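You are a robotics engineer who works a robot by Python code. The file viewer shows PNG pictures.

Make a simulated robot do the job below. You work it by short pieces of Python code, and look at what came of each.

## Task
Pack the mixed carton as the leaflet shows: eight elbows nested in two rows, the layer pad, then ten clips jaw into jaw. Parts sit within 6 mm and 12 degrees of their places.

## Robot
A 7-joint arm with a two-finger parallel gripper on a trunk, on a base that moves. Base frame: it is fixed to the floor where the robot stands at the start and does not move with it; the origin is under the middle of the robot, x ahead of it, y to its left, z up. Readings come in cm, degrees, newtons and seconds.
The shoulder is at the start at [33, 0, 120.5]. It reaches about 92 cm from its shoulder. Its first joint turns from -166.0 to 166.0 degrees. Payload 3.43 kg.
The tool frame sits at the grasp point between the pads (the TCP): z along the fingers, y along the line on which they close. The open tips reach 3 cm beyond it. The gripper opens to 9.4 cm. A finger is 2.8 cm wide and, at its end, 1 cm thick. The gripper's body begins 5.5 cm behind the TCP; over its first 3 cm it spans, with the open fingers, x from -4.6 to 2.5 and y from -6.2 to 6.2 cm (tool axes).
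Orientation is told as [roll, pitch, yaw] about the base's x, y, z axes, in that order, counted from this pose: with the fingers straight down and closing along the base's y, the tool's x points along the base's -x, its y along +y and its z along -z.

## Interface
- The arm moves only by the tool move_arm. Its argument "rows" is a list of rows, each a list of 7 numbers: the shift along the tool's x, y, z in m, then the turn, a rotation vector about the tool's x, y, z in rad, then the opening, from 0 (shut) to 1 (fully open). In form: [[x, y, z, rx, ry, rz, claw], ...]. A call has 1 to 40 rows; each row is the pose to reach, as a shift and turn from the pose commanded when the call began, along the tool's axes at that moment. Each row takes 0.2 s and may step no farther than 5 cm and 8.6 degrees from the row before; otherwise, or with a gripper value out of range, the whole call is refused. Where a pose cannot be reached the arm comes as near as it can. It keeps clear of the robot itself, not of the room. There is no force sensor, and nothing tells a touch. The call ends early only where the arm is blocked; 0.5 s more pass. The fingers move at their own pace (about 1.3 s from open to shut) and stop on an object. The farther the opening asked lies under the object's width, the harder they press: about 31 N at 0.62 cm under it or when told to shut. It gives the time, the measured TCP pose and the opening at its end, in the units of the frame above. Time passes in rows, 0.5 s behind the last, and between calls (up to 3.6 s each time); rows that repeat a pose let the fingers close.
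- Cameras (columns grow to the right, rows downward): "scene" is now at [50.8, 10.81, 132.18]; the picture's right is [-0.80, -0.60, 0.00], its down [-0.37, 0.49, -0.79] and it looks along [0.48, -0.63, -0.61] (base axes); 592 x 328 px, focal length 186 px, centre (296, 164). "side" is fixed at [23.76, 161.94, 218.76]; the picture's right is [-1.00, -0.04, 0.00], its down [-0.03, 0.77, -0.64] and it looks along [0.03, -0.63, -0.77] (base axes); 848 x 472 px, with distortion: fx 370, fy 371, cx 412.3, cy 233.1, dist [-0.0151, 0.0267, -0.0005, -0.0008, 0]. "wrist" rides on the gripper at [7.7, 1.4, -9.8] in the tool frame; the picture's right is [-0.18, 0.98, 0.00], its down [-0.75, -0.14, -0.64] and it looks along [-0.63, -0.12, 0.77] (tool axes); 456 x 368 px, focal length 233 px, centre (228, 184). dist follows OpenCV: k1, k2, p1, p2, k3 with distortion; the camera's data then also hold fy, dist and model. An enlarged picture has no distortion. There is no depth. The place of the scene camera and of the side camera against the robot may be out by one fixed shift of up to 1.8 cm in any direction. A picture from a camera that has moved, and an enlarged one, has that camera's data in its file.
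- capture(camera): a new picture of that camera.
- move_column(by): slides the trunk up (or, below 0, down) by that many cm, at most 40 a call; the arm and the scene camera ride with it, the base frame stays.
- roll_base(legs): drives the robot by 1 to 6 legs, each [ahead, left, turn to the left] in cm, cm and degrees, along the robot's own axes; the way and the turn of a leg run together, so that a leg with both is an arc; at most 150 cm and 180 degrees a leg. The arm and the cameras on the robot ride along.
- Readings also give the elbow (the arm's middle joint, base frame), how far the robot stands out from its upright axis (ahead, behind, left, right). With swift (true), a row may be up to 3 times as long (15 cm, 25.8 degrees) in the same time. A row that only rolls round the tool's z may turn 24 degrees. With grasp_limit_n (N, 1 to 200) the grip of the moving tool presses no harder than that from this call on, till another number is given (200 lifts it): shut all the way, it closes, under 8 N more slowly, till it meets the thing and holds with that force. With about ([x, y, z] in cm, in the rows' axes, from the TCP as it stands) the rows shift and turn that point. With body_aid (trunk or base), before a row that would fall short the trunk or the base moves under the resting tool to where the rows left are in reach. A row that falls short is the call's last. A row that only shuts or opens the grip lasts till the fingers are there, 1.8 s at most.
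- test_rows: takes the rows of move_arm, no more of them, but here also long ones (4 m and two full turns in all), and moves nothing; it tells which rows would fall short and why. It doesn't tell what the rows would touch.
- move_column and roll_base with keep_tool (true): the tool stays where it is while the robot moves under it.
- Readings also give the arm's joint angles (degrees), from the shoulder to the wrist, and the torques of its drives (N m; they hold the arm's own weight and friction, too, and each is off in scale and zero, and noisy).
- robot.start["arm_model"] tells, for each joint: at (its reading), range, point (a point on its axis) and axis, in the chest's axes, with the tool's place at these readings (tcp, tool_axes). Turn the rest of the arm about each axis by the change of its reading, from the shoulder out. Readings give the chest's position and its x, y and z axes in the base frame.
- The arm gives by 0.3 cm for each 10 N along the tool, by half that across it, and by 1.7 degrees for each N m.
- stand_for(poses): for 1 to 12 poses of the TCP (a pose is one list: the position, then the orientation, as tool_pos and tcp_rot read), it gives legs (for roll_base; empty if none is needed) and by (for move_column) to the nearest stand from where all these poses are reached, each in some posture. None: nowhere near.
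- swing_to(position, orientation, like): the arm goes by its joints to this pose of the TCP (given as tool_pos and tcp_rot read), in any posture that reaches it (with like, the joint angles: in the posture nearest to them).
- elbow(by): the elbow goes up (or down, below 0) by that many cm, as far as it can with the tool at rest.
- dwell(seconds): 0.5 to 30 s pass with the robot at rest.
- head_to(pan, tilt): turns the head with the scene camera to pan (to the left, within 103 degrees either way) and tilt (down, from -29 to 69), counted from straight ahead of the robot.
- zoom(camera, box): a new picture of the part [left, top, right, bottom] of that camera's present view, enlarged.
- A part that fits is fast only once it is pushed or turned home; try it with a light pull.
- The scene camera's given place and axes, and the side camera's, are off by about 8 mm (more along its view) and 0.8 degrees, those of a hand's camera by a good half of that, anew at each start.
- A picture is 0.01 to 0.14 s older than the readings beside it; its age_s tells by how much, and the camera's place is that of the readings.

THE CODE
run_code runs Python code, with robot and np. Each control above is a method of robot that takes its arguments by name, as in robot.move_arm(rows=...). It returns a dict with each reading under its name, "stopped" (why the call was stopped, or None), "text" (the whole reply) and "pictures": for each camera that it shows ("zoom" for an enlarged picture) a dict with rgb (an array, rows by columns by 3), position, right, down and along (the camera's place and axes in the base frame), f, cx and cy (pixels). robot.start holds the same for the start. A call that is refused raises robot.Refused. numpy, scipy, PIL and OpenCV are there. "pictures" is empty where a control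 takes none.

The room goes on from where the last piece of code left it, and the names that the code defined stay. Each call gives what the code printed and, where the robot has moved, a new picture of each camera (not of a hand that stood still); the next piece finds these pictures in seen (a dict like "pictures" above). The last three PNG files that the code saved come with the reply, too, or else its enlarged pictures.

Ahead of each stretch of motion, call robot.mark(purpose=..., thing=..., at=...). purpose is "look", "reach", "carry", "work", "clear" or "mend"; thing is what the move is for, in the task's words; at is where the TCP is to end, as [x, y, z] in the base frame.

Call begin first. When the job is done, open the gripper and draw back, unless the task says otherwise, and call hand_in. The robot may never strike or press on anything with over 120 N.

Request:
begin()

```text
The code runs in /workdir/runs/start0.
time_s: 0.0
tool_pos: [18.43, -35.62, 110.75]
tcp_rot: [0.0, 0.0, 0.0]
finger_gap: 9.38
joint angles: [54.8, 90.8, 69.5, 135.0, 74.6, 103.7, -11.8]
joint torques: [0.35, 16.2, -7.32, -1.63, 0.78, -0.21, 0.12]
elbow: [51.48, -32.36, 122.23]
trunk travel left (down, up): [-40.0, 21.0]
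robot x, y, heading: [-0.22, -0.06, 0.1]
stands out: [59.0, 45.0, 29.0, 41.9]
chest position: [33.02, 0.12, 120.53]
chest axes: [[1.0, 0.0, -0.0001], [0.0, 1.0, 0.0001], [0.0001, -0.0001, 1.0]]
head pan, tilt: [-52.8, 37.8]
at 0 s; pictures: scene, wrist, side
```

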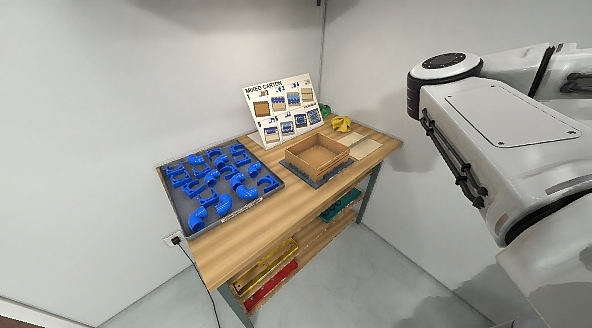

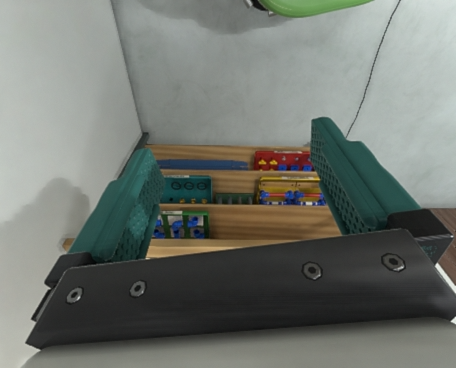

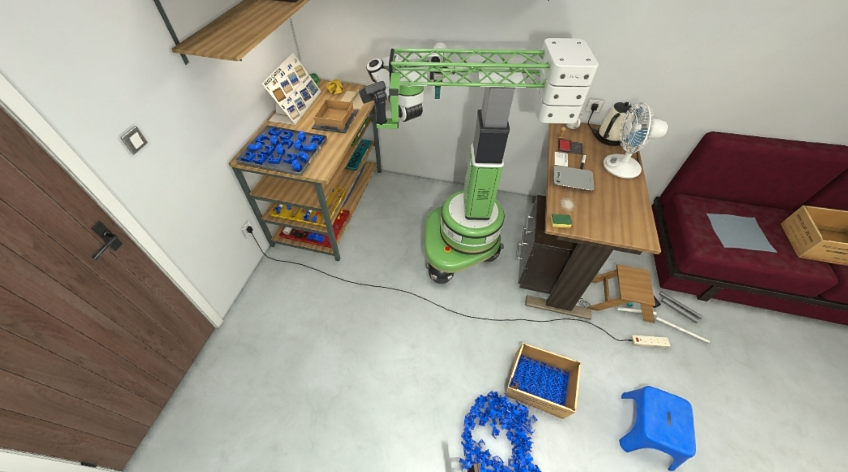

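```python
import json
from PIL import Image
print({k:v for k,v in robot.start.items() if k not in('pictures',)})
for k,p in robot.start['pictures'].items():
    print(k,{a:b for a,b in p.items() if a!='rgb'})
def sv(p,name): Image.fromarray(p['rgb']).save(name)
z=robot.zoom(camera='scene',box=[235,65,335,155]); print(z['text']); sv(z['pictures']['zoom'],'a.png'); print(z['pictures']['zoom']['rgb'].shape)
z=robot.zoom(camera='scene',box=[155,130,295,240]); sv(z['pictures']['zoom'],'b.png')
z=robot.zoom(camera='scene',box=[275,110,395,195]); sv(z['pictures']['zoom'],'c.png')
```

```text
{'stopped': None, 'text': 'time_s: 0.0\ntool_pos: [18.43, -35.62, 110.75]\ntcp_rot: [0.0, 0.0, 0.0]\nfinger_gap: 9.38\njoint angles: [54.8, 90.8, 69.5, 135.0, 74.6, 103.7, -11.8]\njoint torques: [0.35, 16.2, -7.32, -1.63, 0.78, -0.21, 0.12]\nelbow: [51.48, -32.36, 122.23]\ntrunk travel left (down, up): [-40.0, 21.0]\nrobot x, y, heading: [-0.22, -0.06, 0.1]\nstands out: [59.0, 45.0, 29.0, 41.9]\nchest position: [33.02, 0.12, 120.53]\nchest axes: [[1.0, 0.0, -0.0001], [0.0, 1.0, 0.0001], [0.0001, -0.0001, 1.0]]\nhead pan, tilt: [-52.8, 37.8]', 'time_s': 0.0, 'tool_pos': [18.43, -35.62, 110.75], 'tcp_rot': [0.0, 0.0, 0.0], 'finger_gap': 9.38, 'joint angles': [54.8, 90.8, 69.5, 135.0, 74.6, 103.7, -11.8], 'joint torques': [0.35, 16.2, -7.32, -1.63, 0.78, -0.21, 0.12], 'elbow': [51.48, -32.36, 122.23], 'trunk travel left (down, up)': [-40.0, 21.0], 'robot x, y, heading': [-0.22, -0.06, 0.1], 'stands out': [59.0, 45.0, 29.0, 41.9], 'chest position': [33.02, 0.12, 120.53], 'chest axes': [[1.0, 0.0, -0.0001], [0.0, 1.0, 0.0001], [0.0001, -0.0001, 1.0]], 'head pan, tilt': [-52.8, 37.8], 'arm_model': {'at': [54.75, 90.79, 69.52, 135.03, 74.63, 103.75, -11.81], 'range': [[-164.0, 164.0], [-66.0, 124.0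], [-147.0, 147.0], [2.0, 147.0], [-164.0, 164.0], [-115.0, 115.0], [-172.0, 172.0]], 'point': [[-0.01, 0.01, 10.03], [-0.01, 0.01, 0.03], [6.41, -9.08, 0.18], [18.51, -32.3, 1.85], [8.0, -33.8, 5.32], [-14.6, -35.69, 10.63], [-14.6, -35.68, 3.63]], 'axis': [[0.0001, -0.0001, -1.0], [-0.8167, -0.5771, 0.0], [0.577, -0.8166, 0.0139], [-0.2782, -0.2126, -0.9367], [-0.9509, 0.1984, 0.2374], [-0.2043, -0.9789, -0.0001], [0.0002, 0.0001, -1.0]], 'slides': [False, False, False, False, False, False, False], 'tcp': [-14.59, -35.68, -9.87], 'tool_axes': [[-1.0, -0.0003, -0.0002], [-0.0003, 1.0, 0.0001], [0.0002, 0.0001, -1.0]]}}
scene {'position': array([ 50.8 ,  10.81, 132.18]), 'right': array([-0.7967, -0.6044,  0.    ]), 'down': array([-0.371 ,  0.4889, -0.7895]), 'along': array([ 0.4772, -0.629 , -0.6137]), 'f': 186.0, 'cx': 296.0, 'cy': 164.0, 'age_s': 0.043}
wrist {'position': array([ 10.78, -34.4 , 120.31]), 'right': array([1.831e-01, 9.831e-01, 2.000e-04]), 'down': array([ 0.7542, -0.1406,  0.6414]), 'along': array([ 0.6306, -0.1173, -0.7672]), 'f': 233.2, 'cx': 228.0, 'cy': 184.0, 'age_s': 0.029}
side {'position': array([ 23.76, 161.94, 218.76]), 'right': array([-0.9992, -0.0401,  0.    ]), 'down': array([-0.031 ,  0.7715, -0.6354]), 'along': array([ 0.0255, -0.6349, -0.7722]), 'f': 370.0, 'cx': 412.3, 'cy': 233.1, 'fy': 371.0, 'dist': array([-0.0151,  0.0267, -0.0005, -0.0008,  0.    ]), 'model': 'radial', 'age_s': 0.057}
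3.65 times; it has an f, cx and cy of its own
(328, 592, 3)
at 0 s; pictures: a.png, b.png, c.png
```

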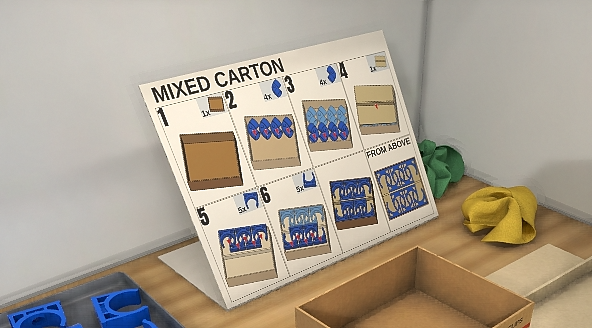

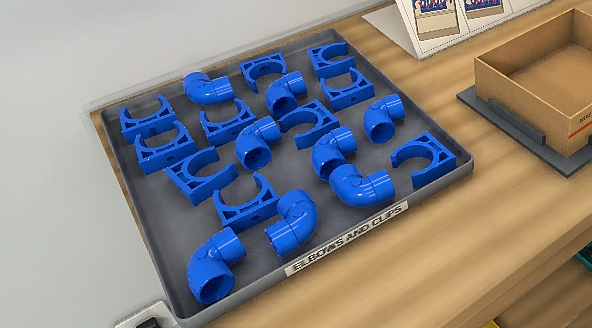

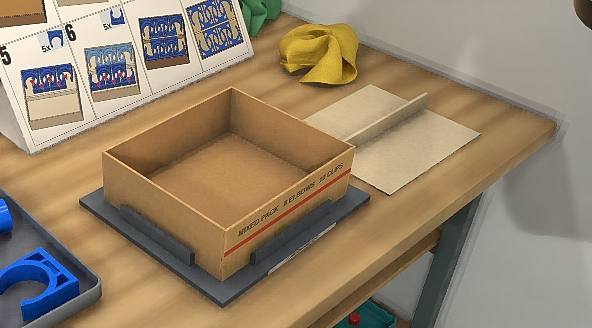

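```python
import cv2
def zm(cam,box,name=None,up=2):
    z=robot.zoom(camera=cam,box=box); p=z['pictures']['zoom']
    if name:
        im=cv2.resize(p['rgb'],None,fx=up,fy=up,interpolation=cv2.INTER_CUBIC)
        Image.fromarray(im).save(name)
    return p
p=zm('scene',[240,72,338,126],'a.png',3)
p=zm('scene',[245,98,343,152],'b.png',3)
p=zm('side',[230,50,371,128],'c.png',2)
```

```text
at 0 s; pictures: a.png, b.png, c.png
```

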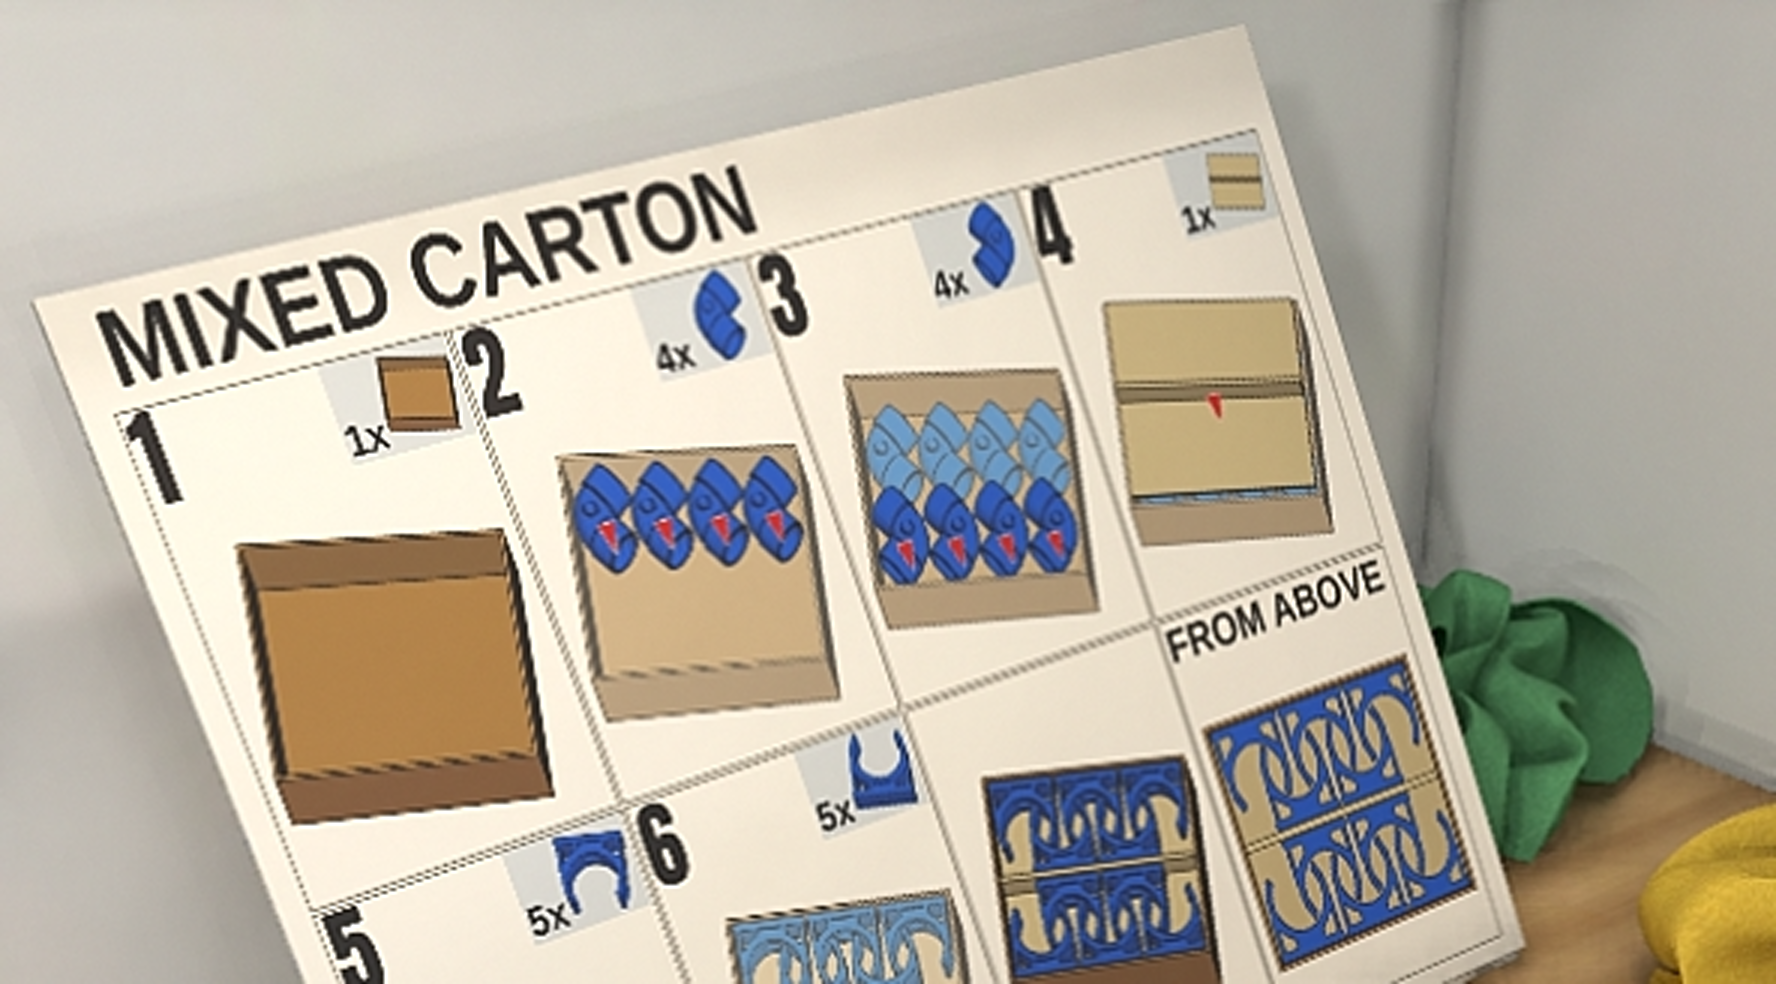

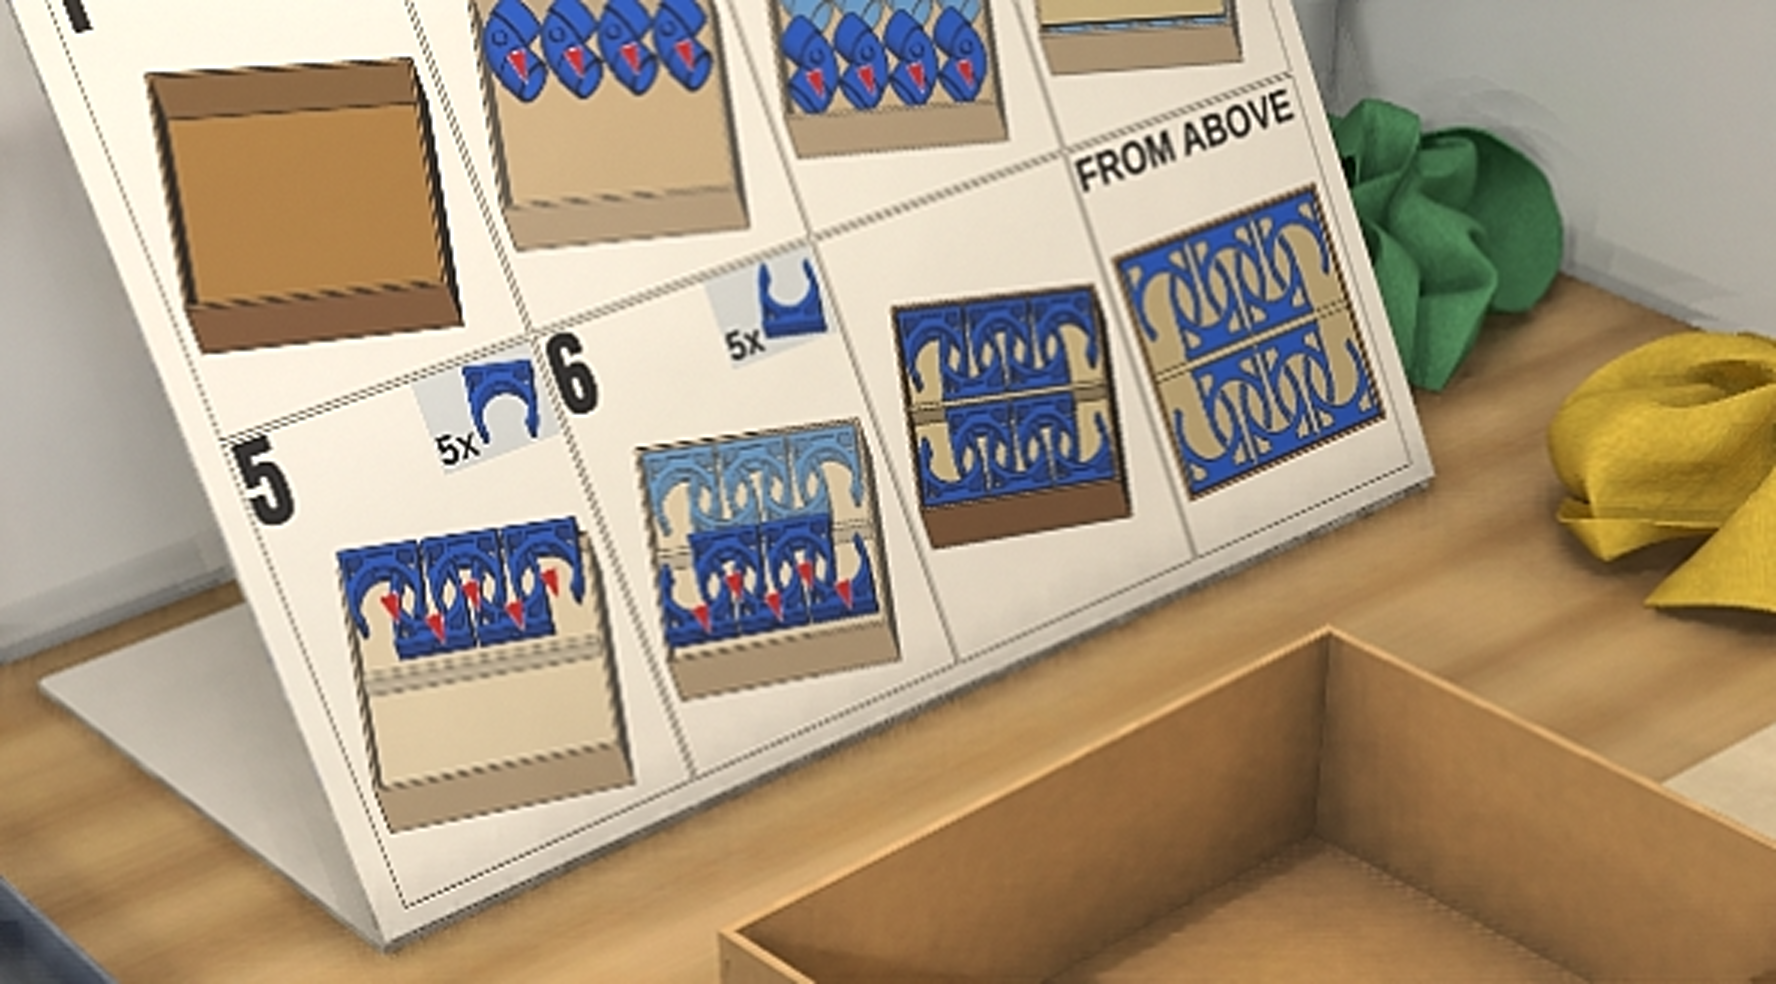

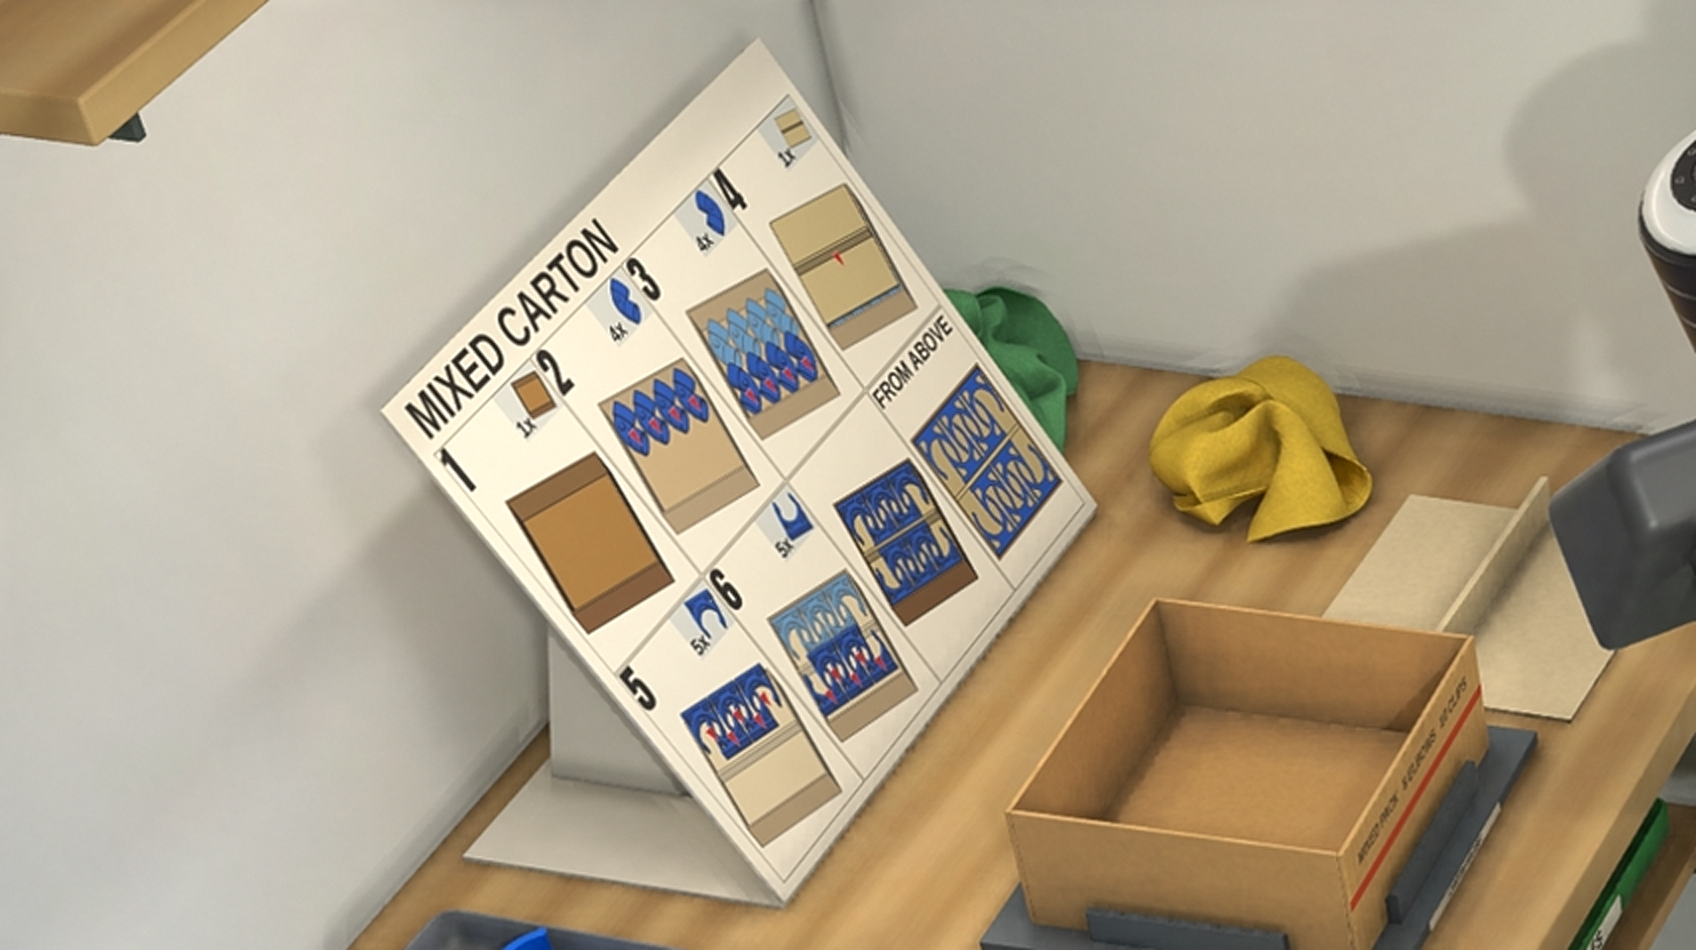

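```python
S1=zm('scene',[272,118,386,181+14],'a.png',3)
D1=zm('side',[270,75,411,153],'b.png',2)
D2=zm('side',[215,112,356,190],'c.png',2)
for p in (S1,D1,D2): print({a:b for a,b in p.items() if a!='rgb'}, p['rgb'].shape)
```

```text
{'position': array([ 50.8 ,  10.81, 132.18]), 'right': array([-0.7967, -0.6044,  0.    ]), 'down': array([-0.371 ,  0.4889, -0.7895]), 'along': array([ 0.4772, -0.629 , -0.6137]), 'f': 792.5, 'cx': 155.4, 'cy': 195.9, 'age_s': 0.043} (328, 592, 3)
{'position': array([ 23.76, 161.94, 218.76]), 'right': array([-0.9992, -0.0401,  0.    ]), 'down': array([-0.031 ,  0.7715, -0.6354]), 'along': array([ 0.0255, -0.6349, -0.7722]), 'f': 2222.4, 'cx': 855.2, 'cy': 951.7, 'age_s': 0.057} (475, 848, 3)
{'position': array([ 23.76, 161.94, 218.76]), 'right': array([-0.9992, -0.0401,  0.    ]), 'down': array([-0.031 ,  0.7715, -0.6354]), 'along': array([ 0.0255, -0.6349, -0.7722]), 'f': 2222.4, 'cx': 1186.1, 'cy': 729.7, 'age_s': 0.057} (475, 848, 3)
at 0 s; pictures: a.png, b.png, c.png
```

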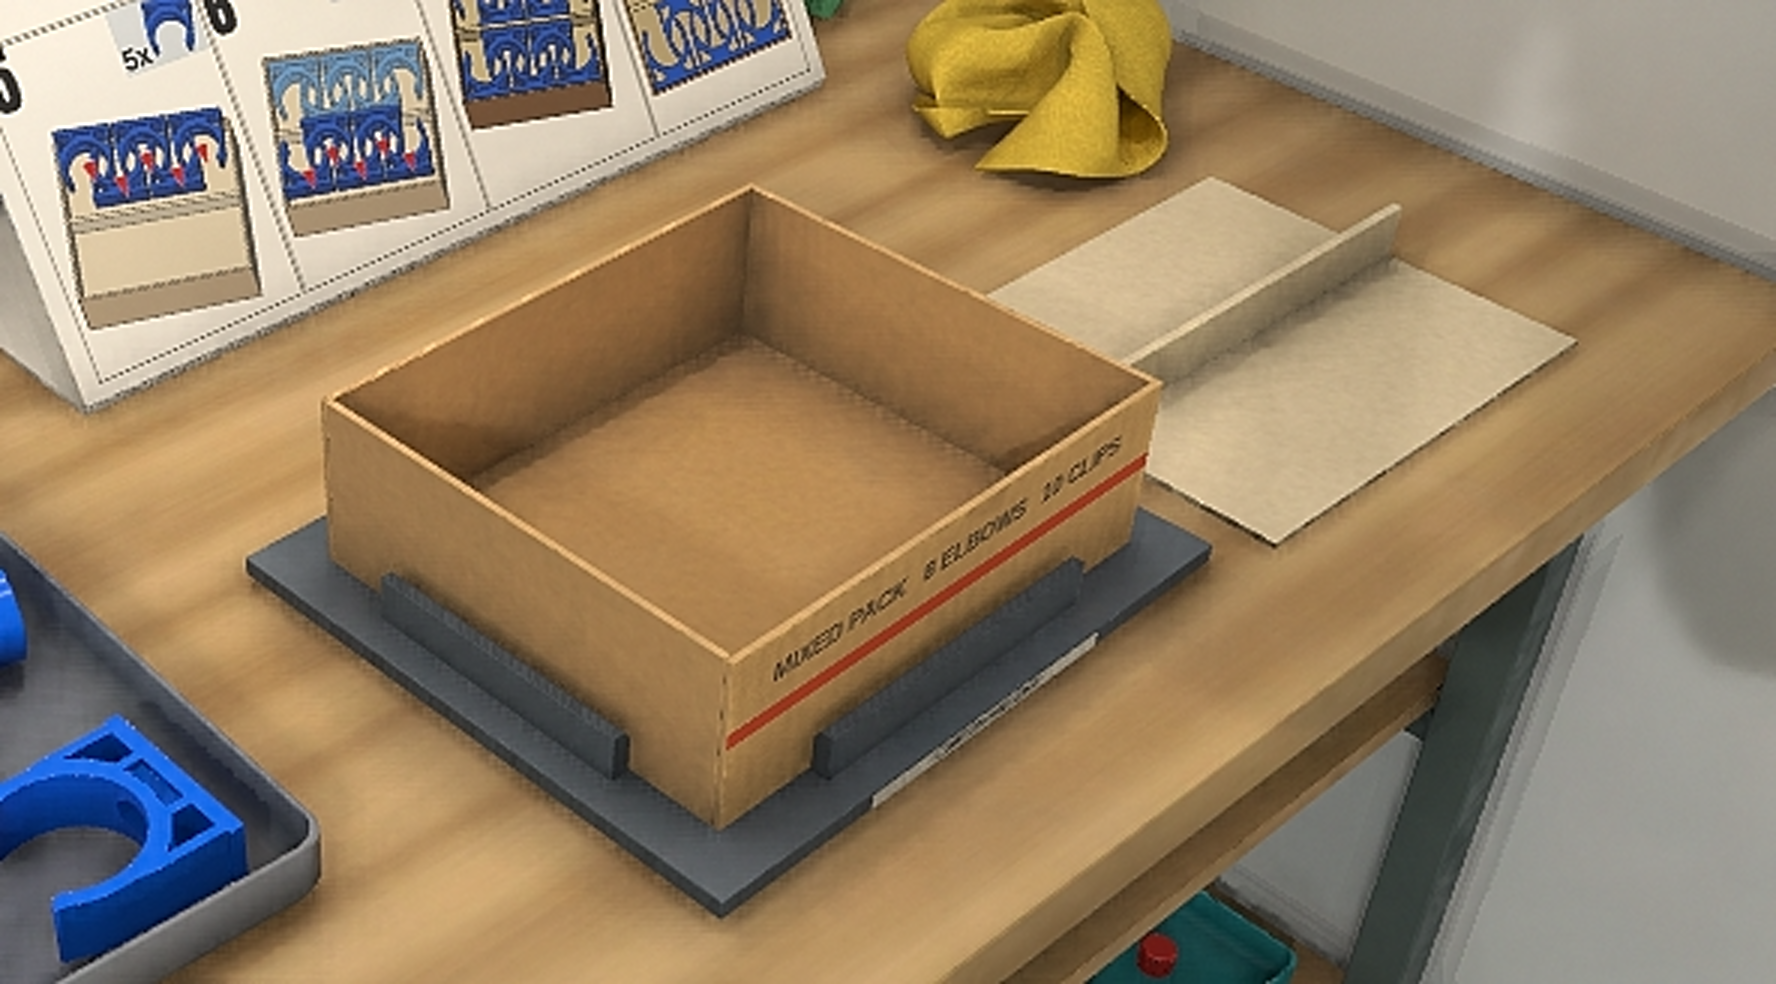

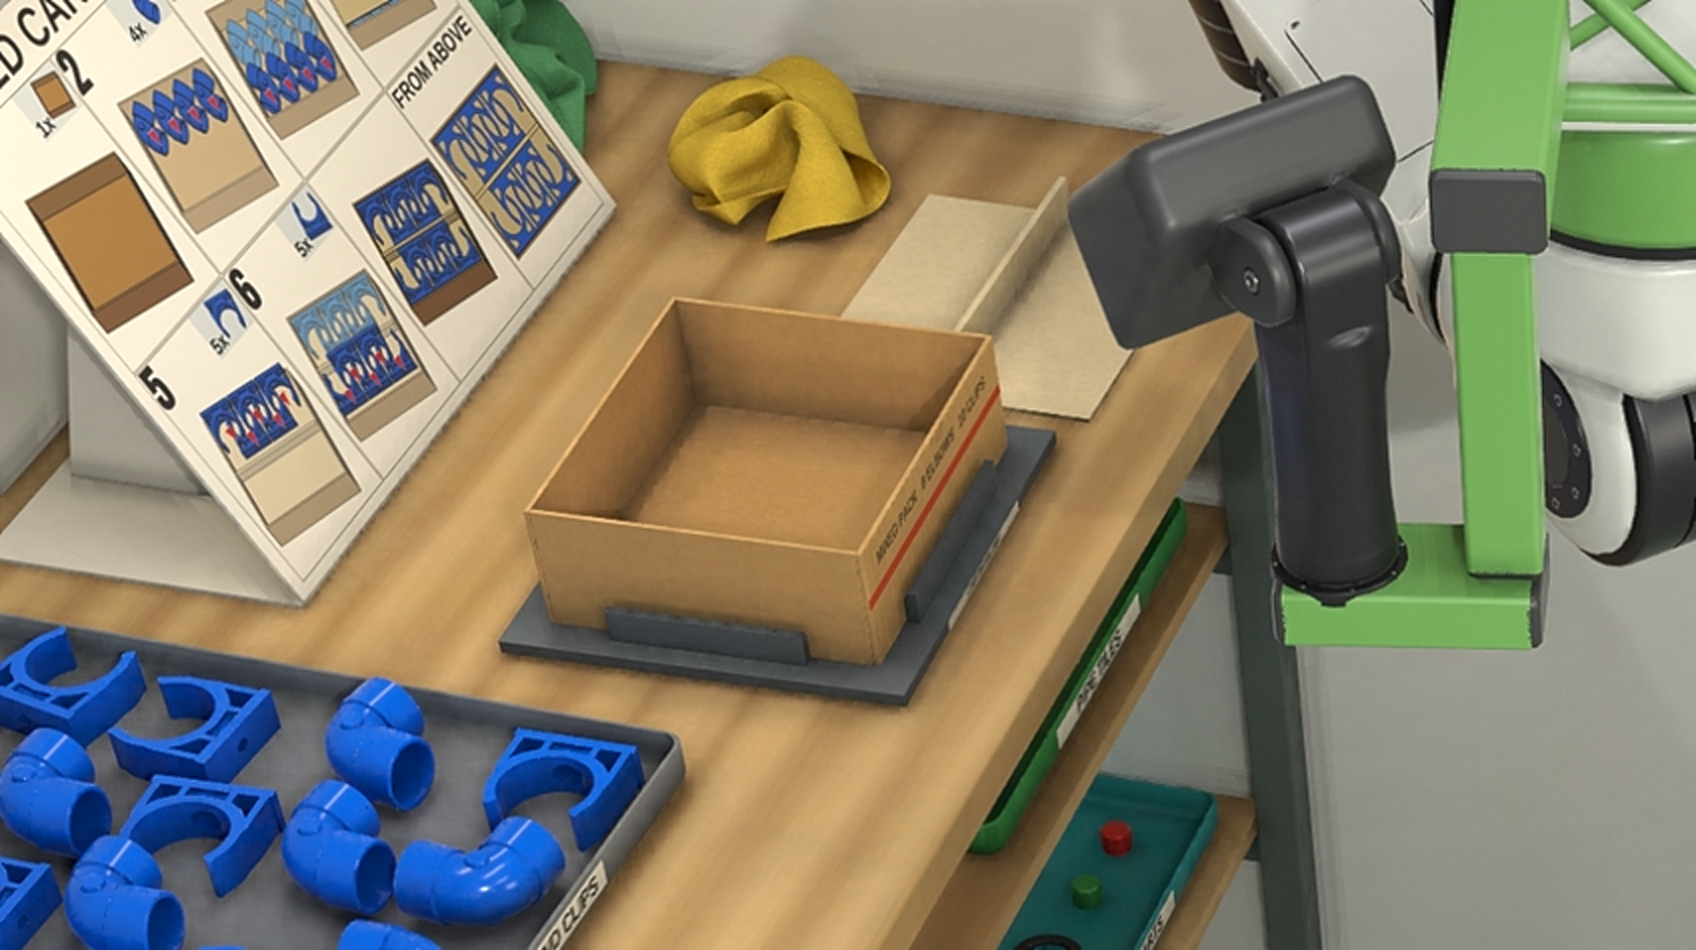

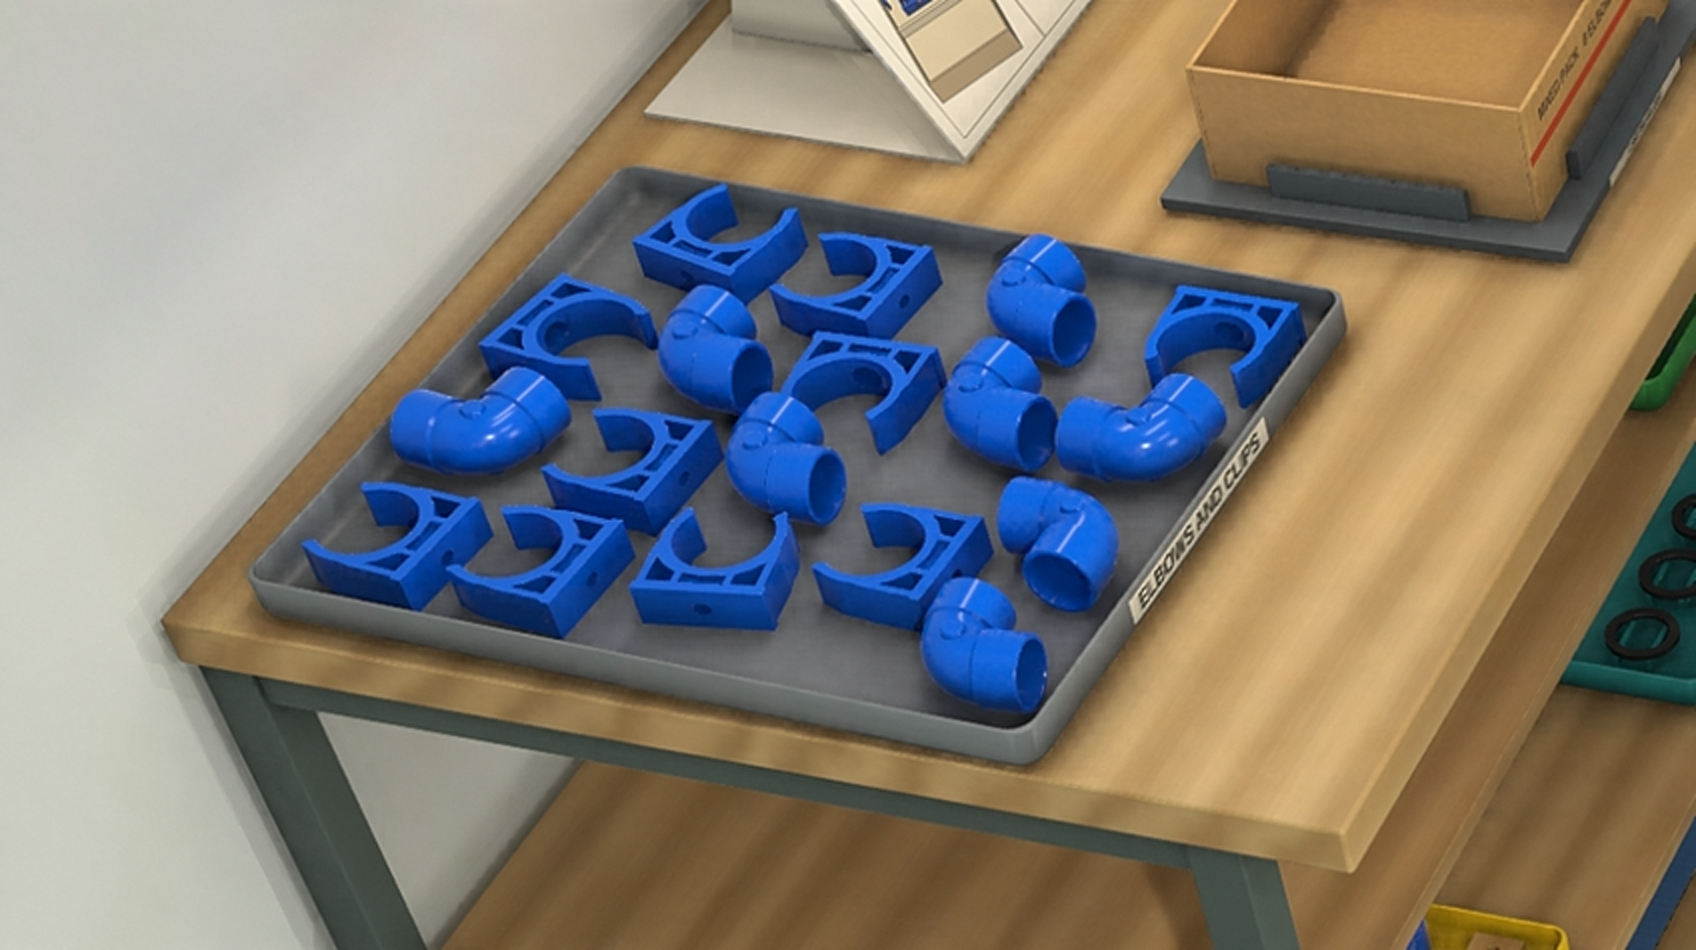

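```python
from scipy.spatial.transform import Rotation as Rot
from scipy.optimize import least_squares
np.set_printoptions(precision=2,suppress=True,linewidth=150)
def ray(p,u,v,up=1):
    d=p['right']*(u/up-p['cx'])/p['f']+p['down']*(v/up-p['cy'])/p.get('fy',p['f'])+p['along']
    return np.array(p['position'],float),d/np.linalg.norm(d)
def tri(rays):
    A=np.zeros((3,3));b=np.zeros(3)
    for o,d in rays:
        M=np.eye(3)-np.outer(d,d);A+=M;b+=M@o
    x=np.linalg.solve(A,b)
    return x,[np.linalg.norm(np.cross(x-o,d)) for o,d in rays]
def onz(p,u,v,z,up=1):
    o,d=ray(p,u,v,up); return o+d*(z-o[2])/d[2]
def proj(p,X):
    X=np.asarray(X,float)-p['position']
    zz=X@p['along']
    return np.stack([p['cx']+p['f']*(X@p['right'])/zz,p['cy']+p.get('fy',p['f'])*(X@p['down'])/zz],-1)
pairs={'c_farleft':((328,401),(528,511)),'c_nearleft':((730,661),(863,555)),'c_nearright':((1161,382),(992,337)),'c_farright':((752,186),(676,298)),
'c_nl_bot':((721,829),(877,665)),'plate_nl_top':((722,902),(907,696)),'plate_fl_top':((247,558),(500,643)),'plate_nr_top':((1211,546),(1055,431)),
'pad_nl':((1275,543),(1088,418)),'pad_fr':((1211,177),(930,195)),'rib':((1396,205),(1062,178)),'leaf_bl':((88,411),(303,604)),'leaf_br':((826,77),(616,205)),'in_fr_bot':((742,338),(698,405))}
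for k,(a,b) in pairs.items():
    x,e=tri([ray(S1,*a,3),ray(D1,*b,2)]); print(k,x,np.round(e,2))
```

```text
c_farleft [ 93.5  -37.97  87.96] [1.36 1.36]
c_nearleft [ 76.48 -36.66  86.38] [1.34 1.34]
c_nearright [ 70.94 -51.52  90.42] [1.47 1.47]
c_farright [ 87.95 -54.17  90.72] [1.43 1.43]
c_nl_bot [ 77.37 -38.86  77.74] [1.13 1.13]
plate_nl_top [ 75.42 -36.03  77.81] [1.22 1.22]
plate_fl_top [ 96.56 -37.05  80.54] [1.46 1.46]
plate_nr_top [ 72.57 -69.31  72.97] [1.36 1.36]
pad_nl [ 72.41 -78.6   67.83] [1.29 1.29]
pad_fr [ 74.04 -59.07  93.9 ] [1.27 1.27]
rib [ 61.37 -31.24 109.97] [0.67 0.67]
leaf_bl [107.71 -40.3   80.51] [1.46 1.46]
leaf_br [ 95.53 -72.57  85.57] [1.56 1.56]
in_fr_bot [ 88.99 -56.79  82.65] [1.46 1.46]
at 0 s; pictures: none, as the robot has not moved
```

```python
D3=zm('side',[215,70,515,290],'a.png',2)
S2=zm('scene',[140,60,440,328],'b.png',3)
for p in (D3,S2): print({a:b for a,b in p.items() if a!='rgb'}, p['rgb'].shape)
```

```text
{'position': array([ 23.76, 161.94, 218.76]), 'right': array([-1.  , -0.04,  0.  ]), 'down': array([-0.03,  0.77, -0.64]), 'along': array([ 0.03, -0.63, -0.77]), 'f': 800.2, 'cx': 526.0, 'cy': 352.4, 'age_s': 0.057} (475, 848, 3)
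{'position': array([ 50.8 ,  10.81, 132.18]), 'right': array([-0.8, -0.6,  0. ]), 'down': array([-0.37,  0.49, -0.79]), 'along': array([ 0.48, -0.63, -0.61]), 'f': 227.7, 'cx': 303.3, 'cy': 127.3, 'age_s': 0.043} (328, 592, 3)
at 0 s; pictures: a.png, b.png
```

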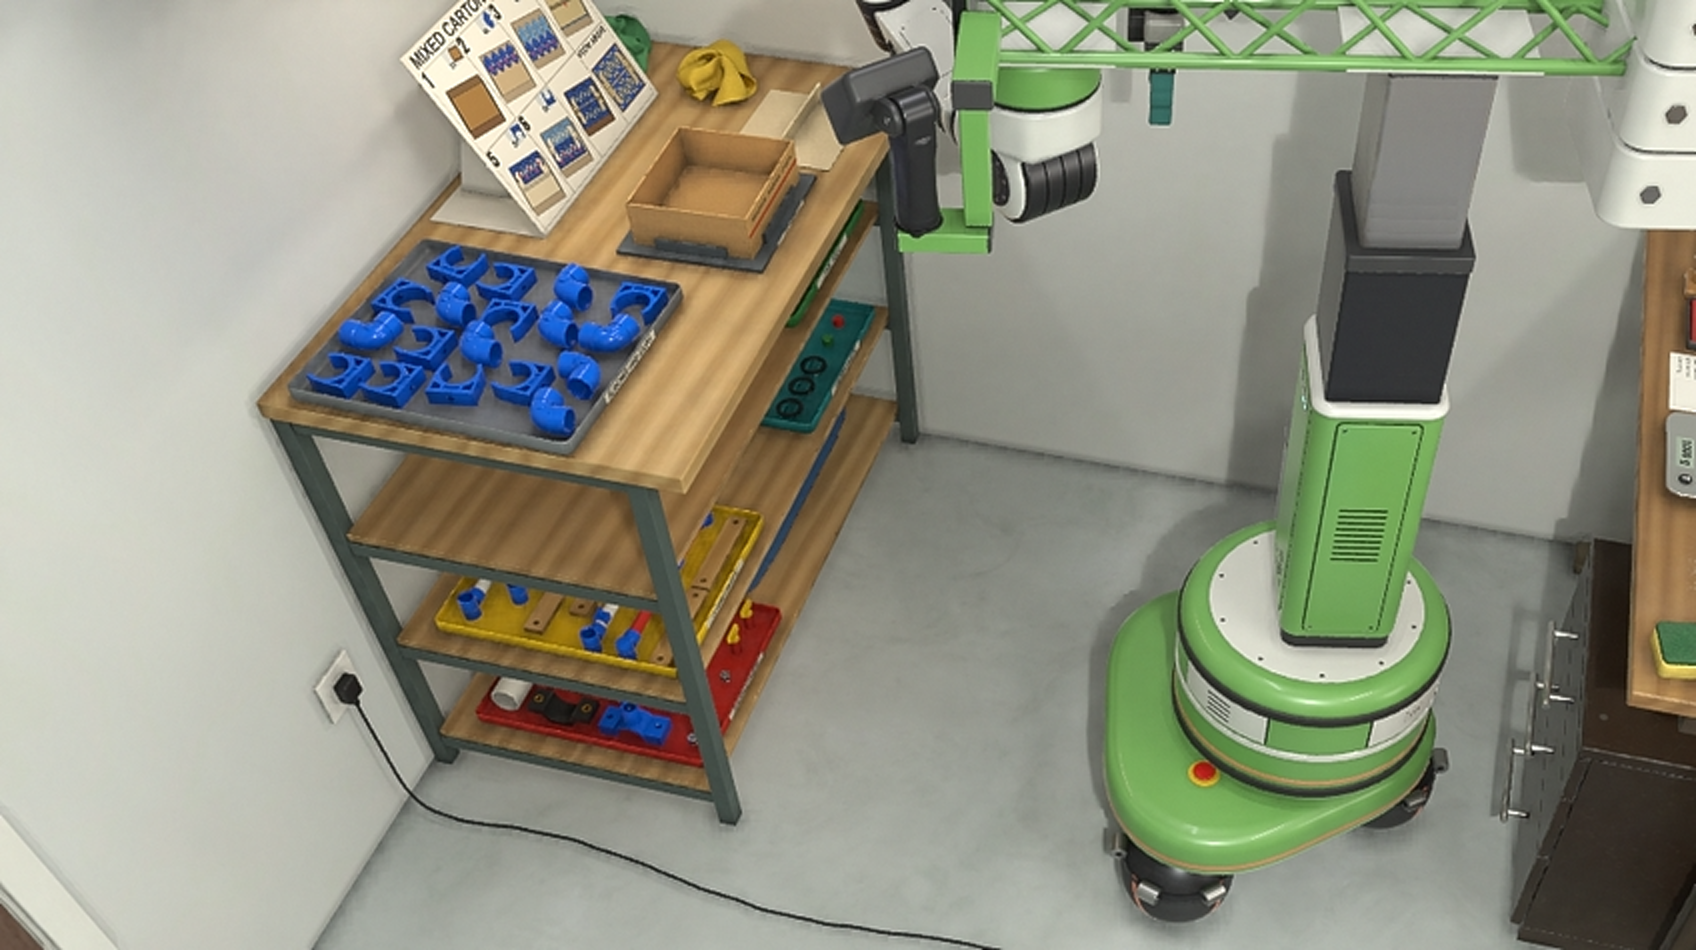

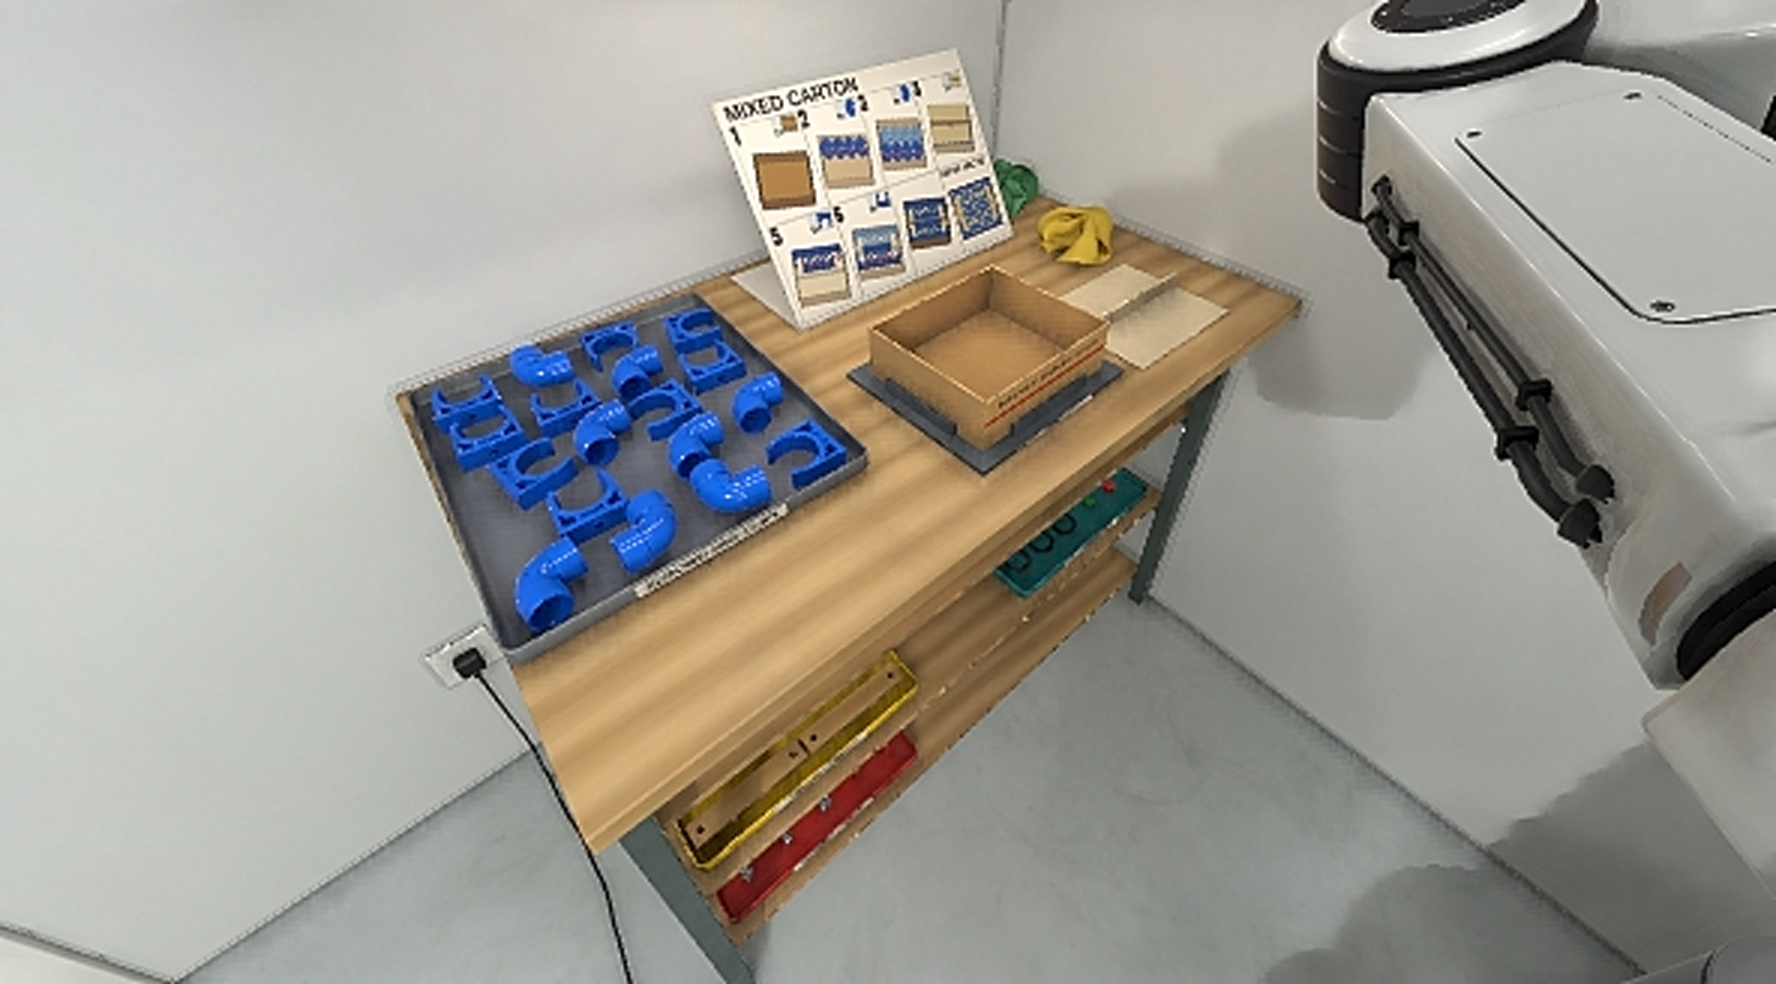

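```python
print('feet side', onz(D3,735,825,0,2), onz(D3,915,443,0,2), onz(D3,448,765,0,2))
print('foot scene', onz(S2,1138,603,0,3))
for nm,a,b in [('tnl',(585,838),(681,480)),('tfl',(396,392),(257,403)),('tray nl',(510,652),(565,440)),('tray fl',(412,388),(290,382)),('tray fr',(693,294),(425,240)),('tray nr',(866,455),(682,285))]:
    print(nm,tri([ray(S2,*a,3),ray(D3,*b,2)]))
for z in (76,78,80,82,84):
    print(z,'side tnl',onz(D3,681,480,z,2),'tfl',onz(D3,257,403,z,2),'scene tnl',onz(S2,585,838,z,3),'tfl',onz(S2,396,392,z,3),'tnr',onz(S2,1302,302,z,3))
print('wall',onz(D3,1100,462,0,2),onz(D3,1560,535,0,2), 'desk',onz(D3,1520,935,0,2),onz(D3,1590,640,0,2))
print('base', onz(D3,1108,700,22,2),onz(D3,1200,865,22,2),onz(D3,1140,605,22,2))
print('cable',[onz(D3,*q,0,2) for q in [(430,808),(600,845),(760,908),(980,947)]])
```

```text
feet side [82.75 10.12  0.  ] [ 61.77 -86.09   0.  ] [134.07  -0.39   0.  ]
foot scene [ 64.65 -91.46   0.  ]
tnl (array([78.58, 10.22, 78.12]), [np.float64(0.9279990044107677), np.float64(0.9279990044107549)])
tfl (array([137.87,  -2.24,  79.72]), [np.float64(1.5403723039826156), np.float64(1.5403723039826307)])
tray nl (array([93.55,  6.56, 81.32]), [np.float64(0.8003223444239891), np.float64(0.8003223444239824)])
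tray fl (array([132.44,  -2.97,  82.67]), [np.float64(1.376189953564038), np.float64(1.3761899535640034)])
tray fr (array([123.57, -35.55,  82.81]), [np.float64(1.4355775667148503), np.float64(1.4355775667148607)])
tray nr (array([ 84.91, -27.26,  81.48]), [np.float64(1.199847276052966), np.float64(1.199847276052964)])
76 side tnl [78.42  8.51 76.  ] tfl [139.24  -4.47  76.  ] scene tnl [80.76 10.07 76.  ] tfl [147.02  -4.2   76.  ] tnr [  57.62 -100.52   76.  ]
78 side tnl [77.65 10.66 78.  ] tfl [137.62  -2.14  78.  ] scene tnl [79.69 10.09 78.  ] tfl [143.59  -3.66  78.  ] tnr [ 57.38 -96.55  78.  ]
80 side tnl [76.89 12.81 80.  ] tfl [136.     0.19  80.  ] scene tnl [78.63 10.12 80.  ] tfl [140.17  -3.13  80.  ] tnr [ 57.13 -92.59  80.  ]
82 side tnl [76.12 14.96 82.  ] tfl [134.38   2.52  82.  ] scene tnl [77.56 10.15 82.  ] tfl [136.74  -2.6   82.  ] tnr [ 56.89 -88.63  82.  ]
84 side tnl [75.36 17.11 84.  ] tfl [132.77   4.85  84.  ] scene tnl [76.49 10.17 84.  ] tfl [133.32  -2.06  84.  ] tnr [ 56.65 -84.66  84.  ]
wall [ 23.84 -81.86   0.  ] [-65.75 -64.49   0.  ] desk [-44.93  26.25   0.  ] [-66.84 -37.23   0.  ]
base [21.37 -1.19 22.  ] [ 7.28 29.78 22.  ] [ 16.37 -22.1   22.  ]
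cable [array([134.55,   8.72,   0.  ]), array([104.35,  15.02,   0.  ]), array([76.05, 26.09,  0.  ]), array([40.33, 31.86,  0.  ])]
at 0 s; pictures: none, as the robot has not moved
```

```python
AM=robot.start['arm_model']
AT=np.array(AM['at']);PT=np.array(AM['point']);AX=np.array(AM['axis']);AX=AX/np.linalg.norm(AX,axis=1)[:,None]
RNG=np.array(AM['range']);TCP0=np.array(AM['tcp']);R00=np.array(AM['tool_axes']).T
def fk(q):
    R=np.eye(3);t=np.zeros(3);pts=[]
    for i in range(7):
        pts.append(R@PT[i]+t)
        Ri=Rot.from_rotvec(AX[i]*np.radians(q[i]-AT[i])).as_matrix()
        t=t+R@(PT[i]-Ri@PT[i]);R=R@Ri
    return R@TCP0+t,R@R00,np.array(pts)
RD=np.diag([-1.,1,-1])
def Rof(rpy): return Rot.from_euler('xyz',rpy,degrees=True).as_matrix()@RD
def rpyof(R): return Rot.from_matrix(R@RD.T).as_euler('xyz',degrees=True)
def ik(p,R,q0,w=0.01):
    def f(q):
        a,b,_=fk(q); return np.r_[a-p,20*Rot.from_matrix(b@R.T).as_rotvec(),w*(q-q0)*0.1]
    s=least_squares(f,np.clip(q0,RNG[:,0]+.1,RNG[:,1]-.1),bounds=(RNG[:,0],RNG[:,1]))
    return s.x,np.linalg.norm(s.fun[:6])
print(fk(np.zeros(7)))
for z in (86,87,88):
    P=[onz(S1,*pairs[k][0],z,3) for k in ('c_farleft','c_nearleft','c_nearright','c_farright')]
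    print(z,np.array(P)[:,:2].ravel(),[round(np.linalg.norm(P[i]-P[(i+1)%4]),1) for i in range(4)],[round(np.degrees(np.arctan2(*(P[i]-P[(i+1)%4])[1::-1])),1) for i in range(4)])
a=onz(S1,*pairs['c_nearleft'][0],87,3); o,d=ray(S1,*pairs['c_nl_bot'][0],3); s=np.linalg.norm((a-o)[:2])/np.linalg.norm(d[:2]); print('bottom',o+s*d)
```

```text
(array([ -0.01,  -6.46, -90.46]), array([[-1.,  0., -0.],
       [ 0.,  1.,  0.],
       [ 0.,  0., -1.]]), array([[ -0.01,   0.01,  10.03],
       [ -0.01,   0.01,   0.03],
       [ -0.01,   0.  , -11.1 ],
       [  3.74,  -0.  , -37.07],
       [ -0.01,   0.  , -47.59],
       [ -0.01,  -6.46, -69.96],
       [ -0.01,  -6.46, -76.96]]))
86 [ 97.06 -42.11  78.11 -38.48  74.21 -60.99  93.5  -64.59] [np.float64(19.3), np.float64(22.8), np.float64(19.6), np.float64(22.8)] [np.float64(-10.9), np.float64(80.2), np.float64(169.4), np.float64(-99.0)]
87 [ 96.06 -40.97  77.52 -37.41  73.7  -59.43  92.58 -62.96] [np.float64(18.9), np.float64(22.3), np.float64(19.2), np.float64(22.3)] [np.float64(-10.9), np.float64(80.2), np.float64(169.4), np.float64(-99.0)]
88 [ 95.06 -39.82  76.93 -36.34  73.2  -57.88  91.65 -61.33] [np.float64(18.5), np.float64(21.9), np.float64(18.8), np.float64(21.8)] [np.float64(-10.9), np.float64(80.2), np.float64(169.4), np.float64(-99.0)]
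bottom [ 77.36 -37.5   80.14]
at 0 s; pictures: none, as the robot has not moved
```

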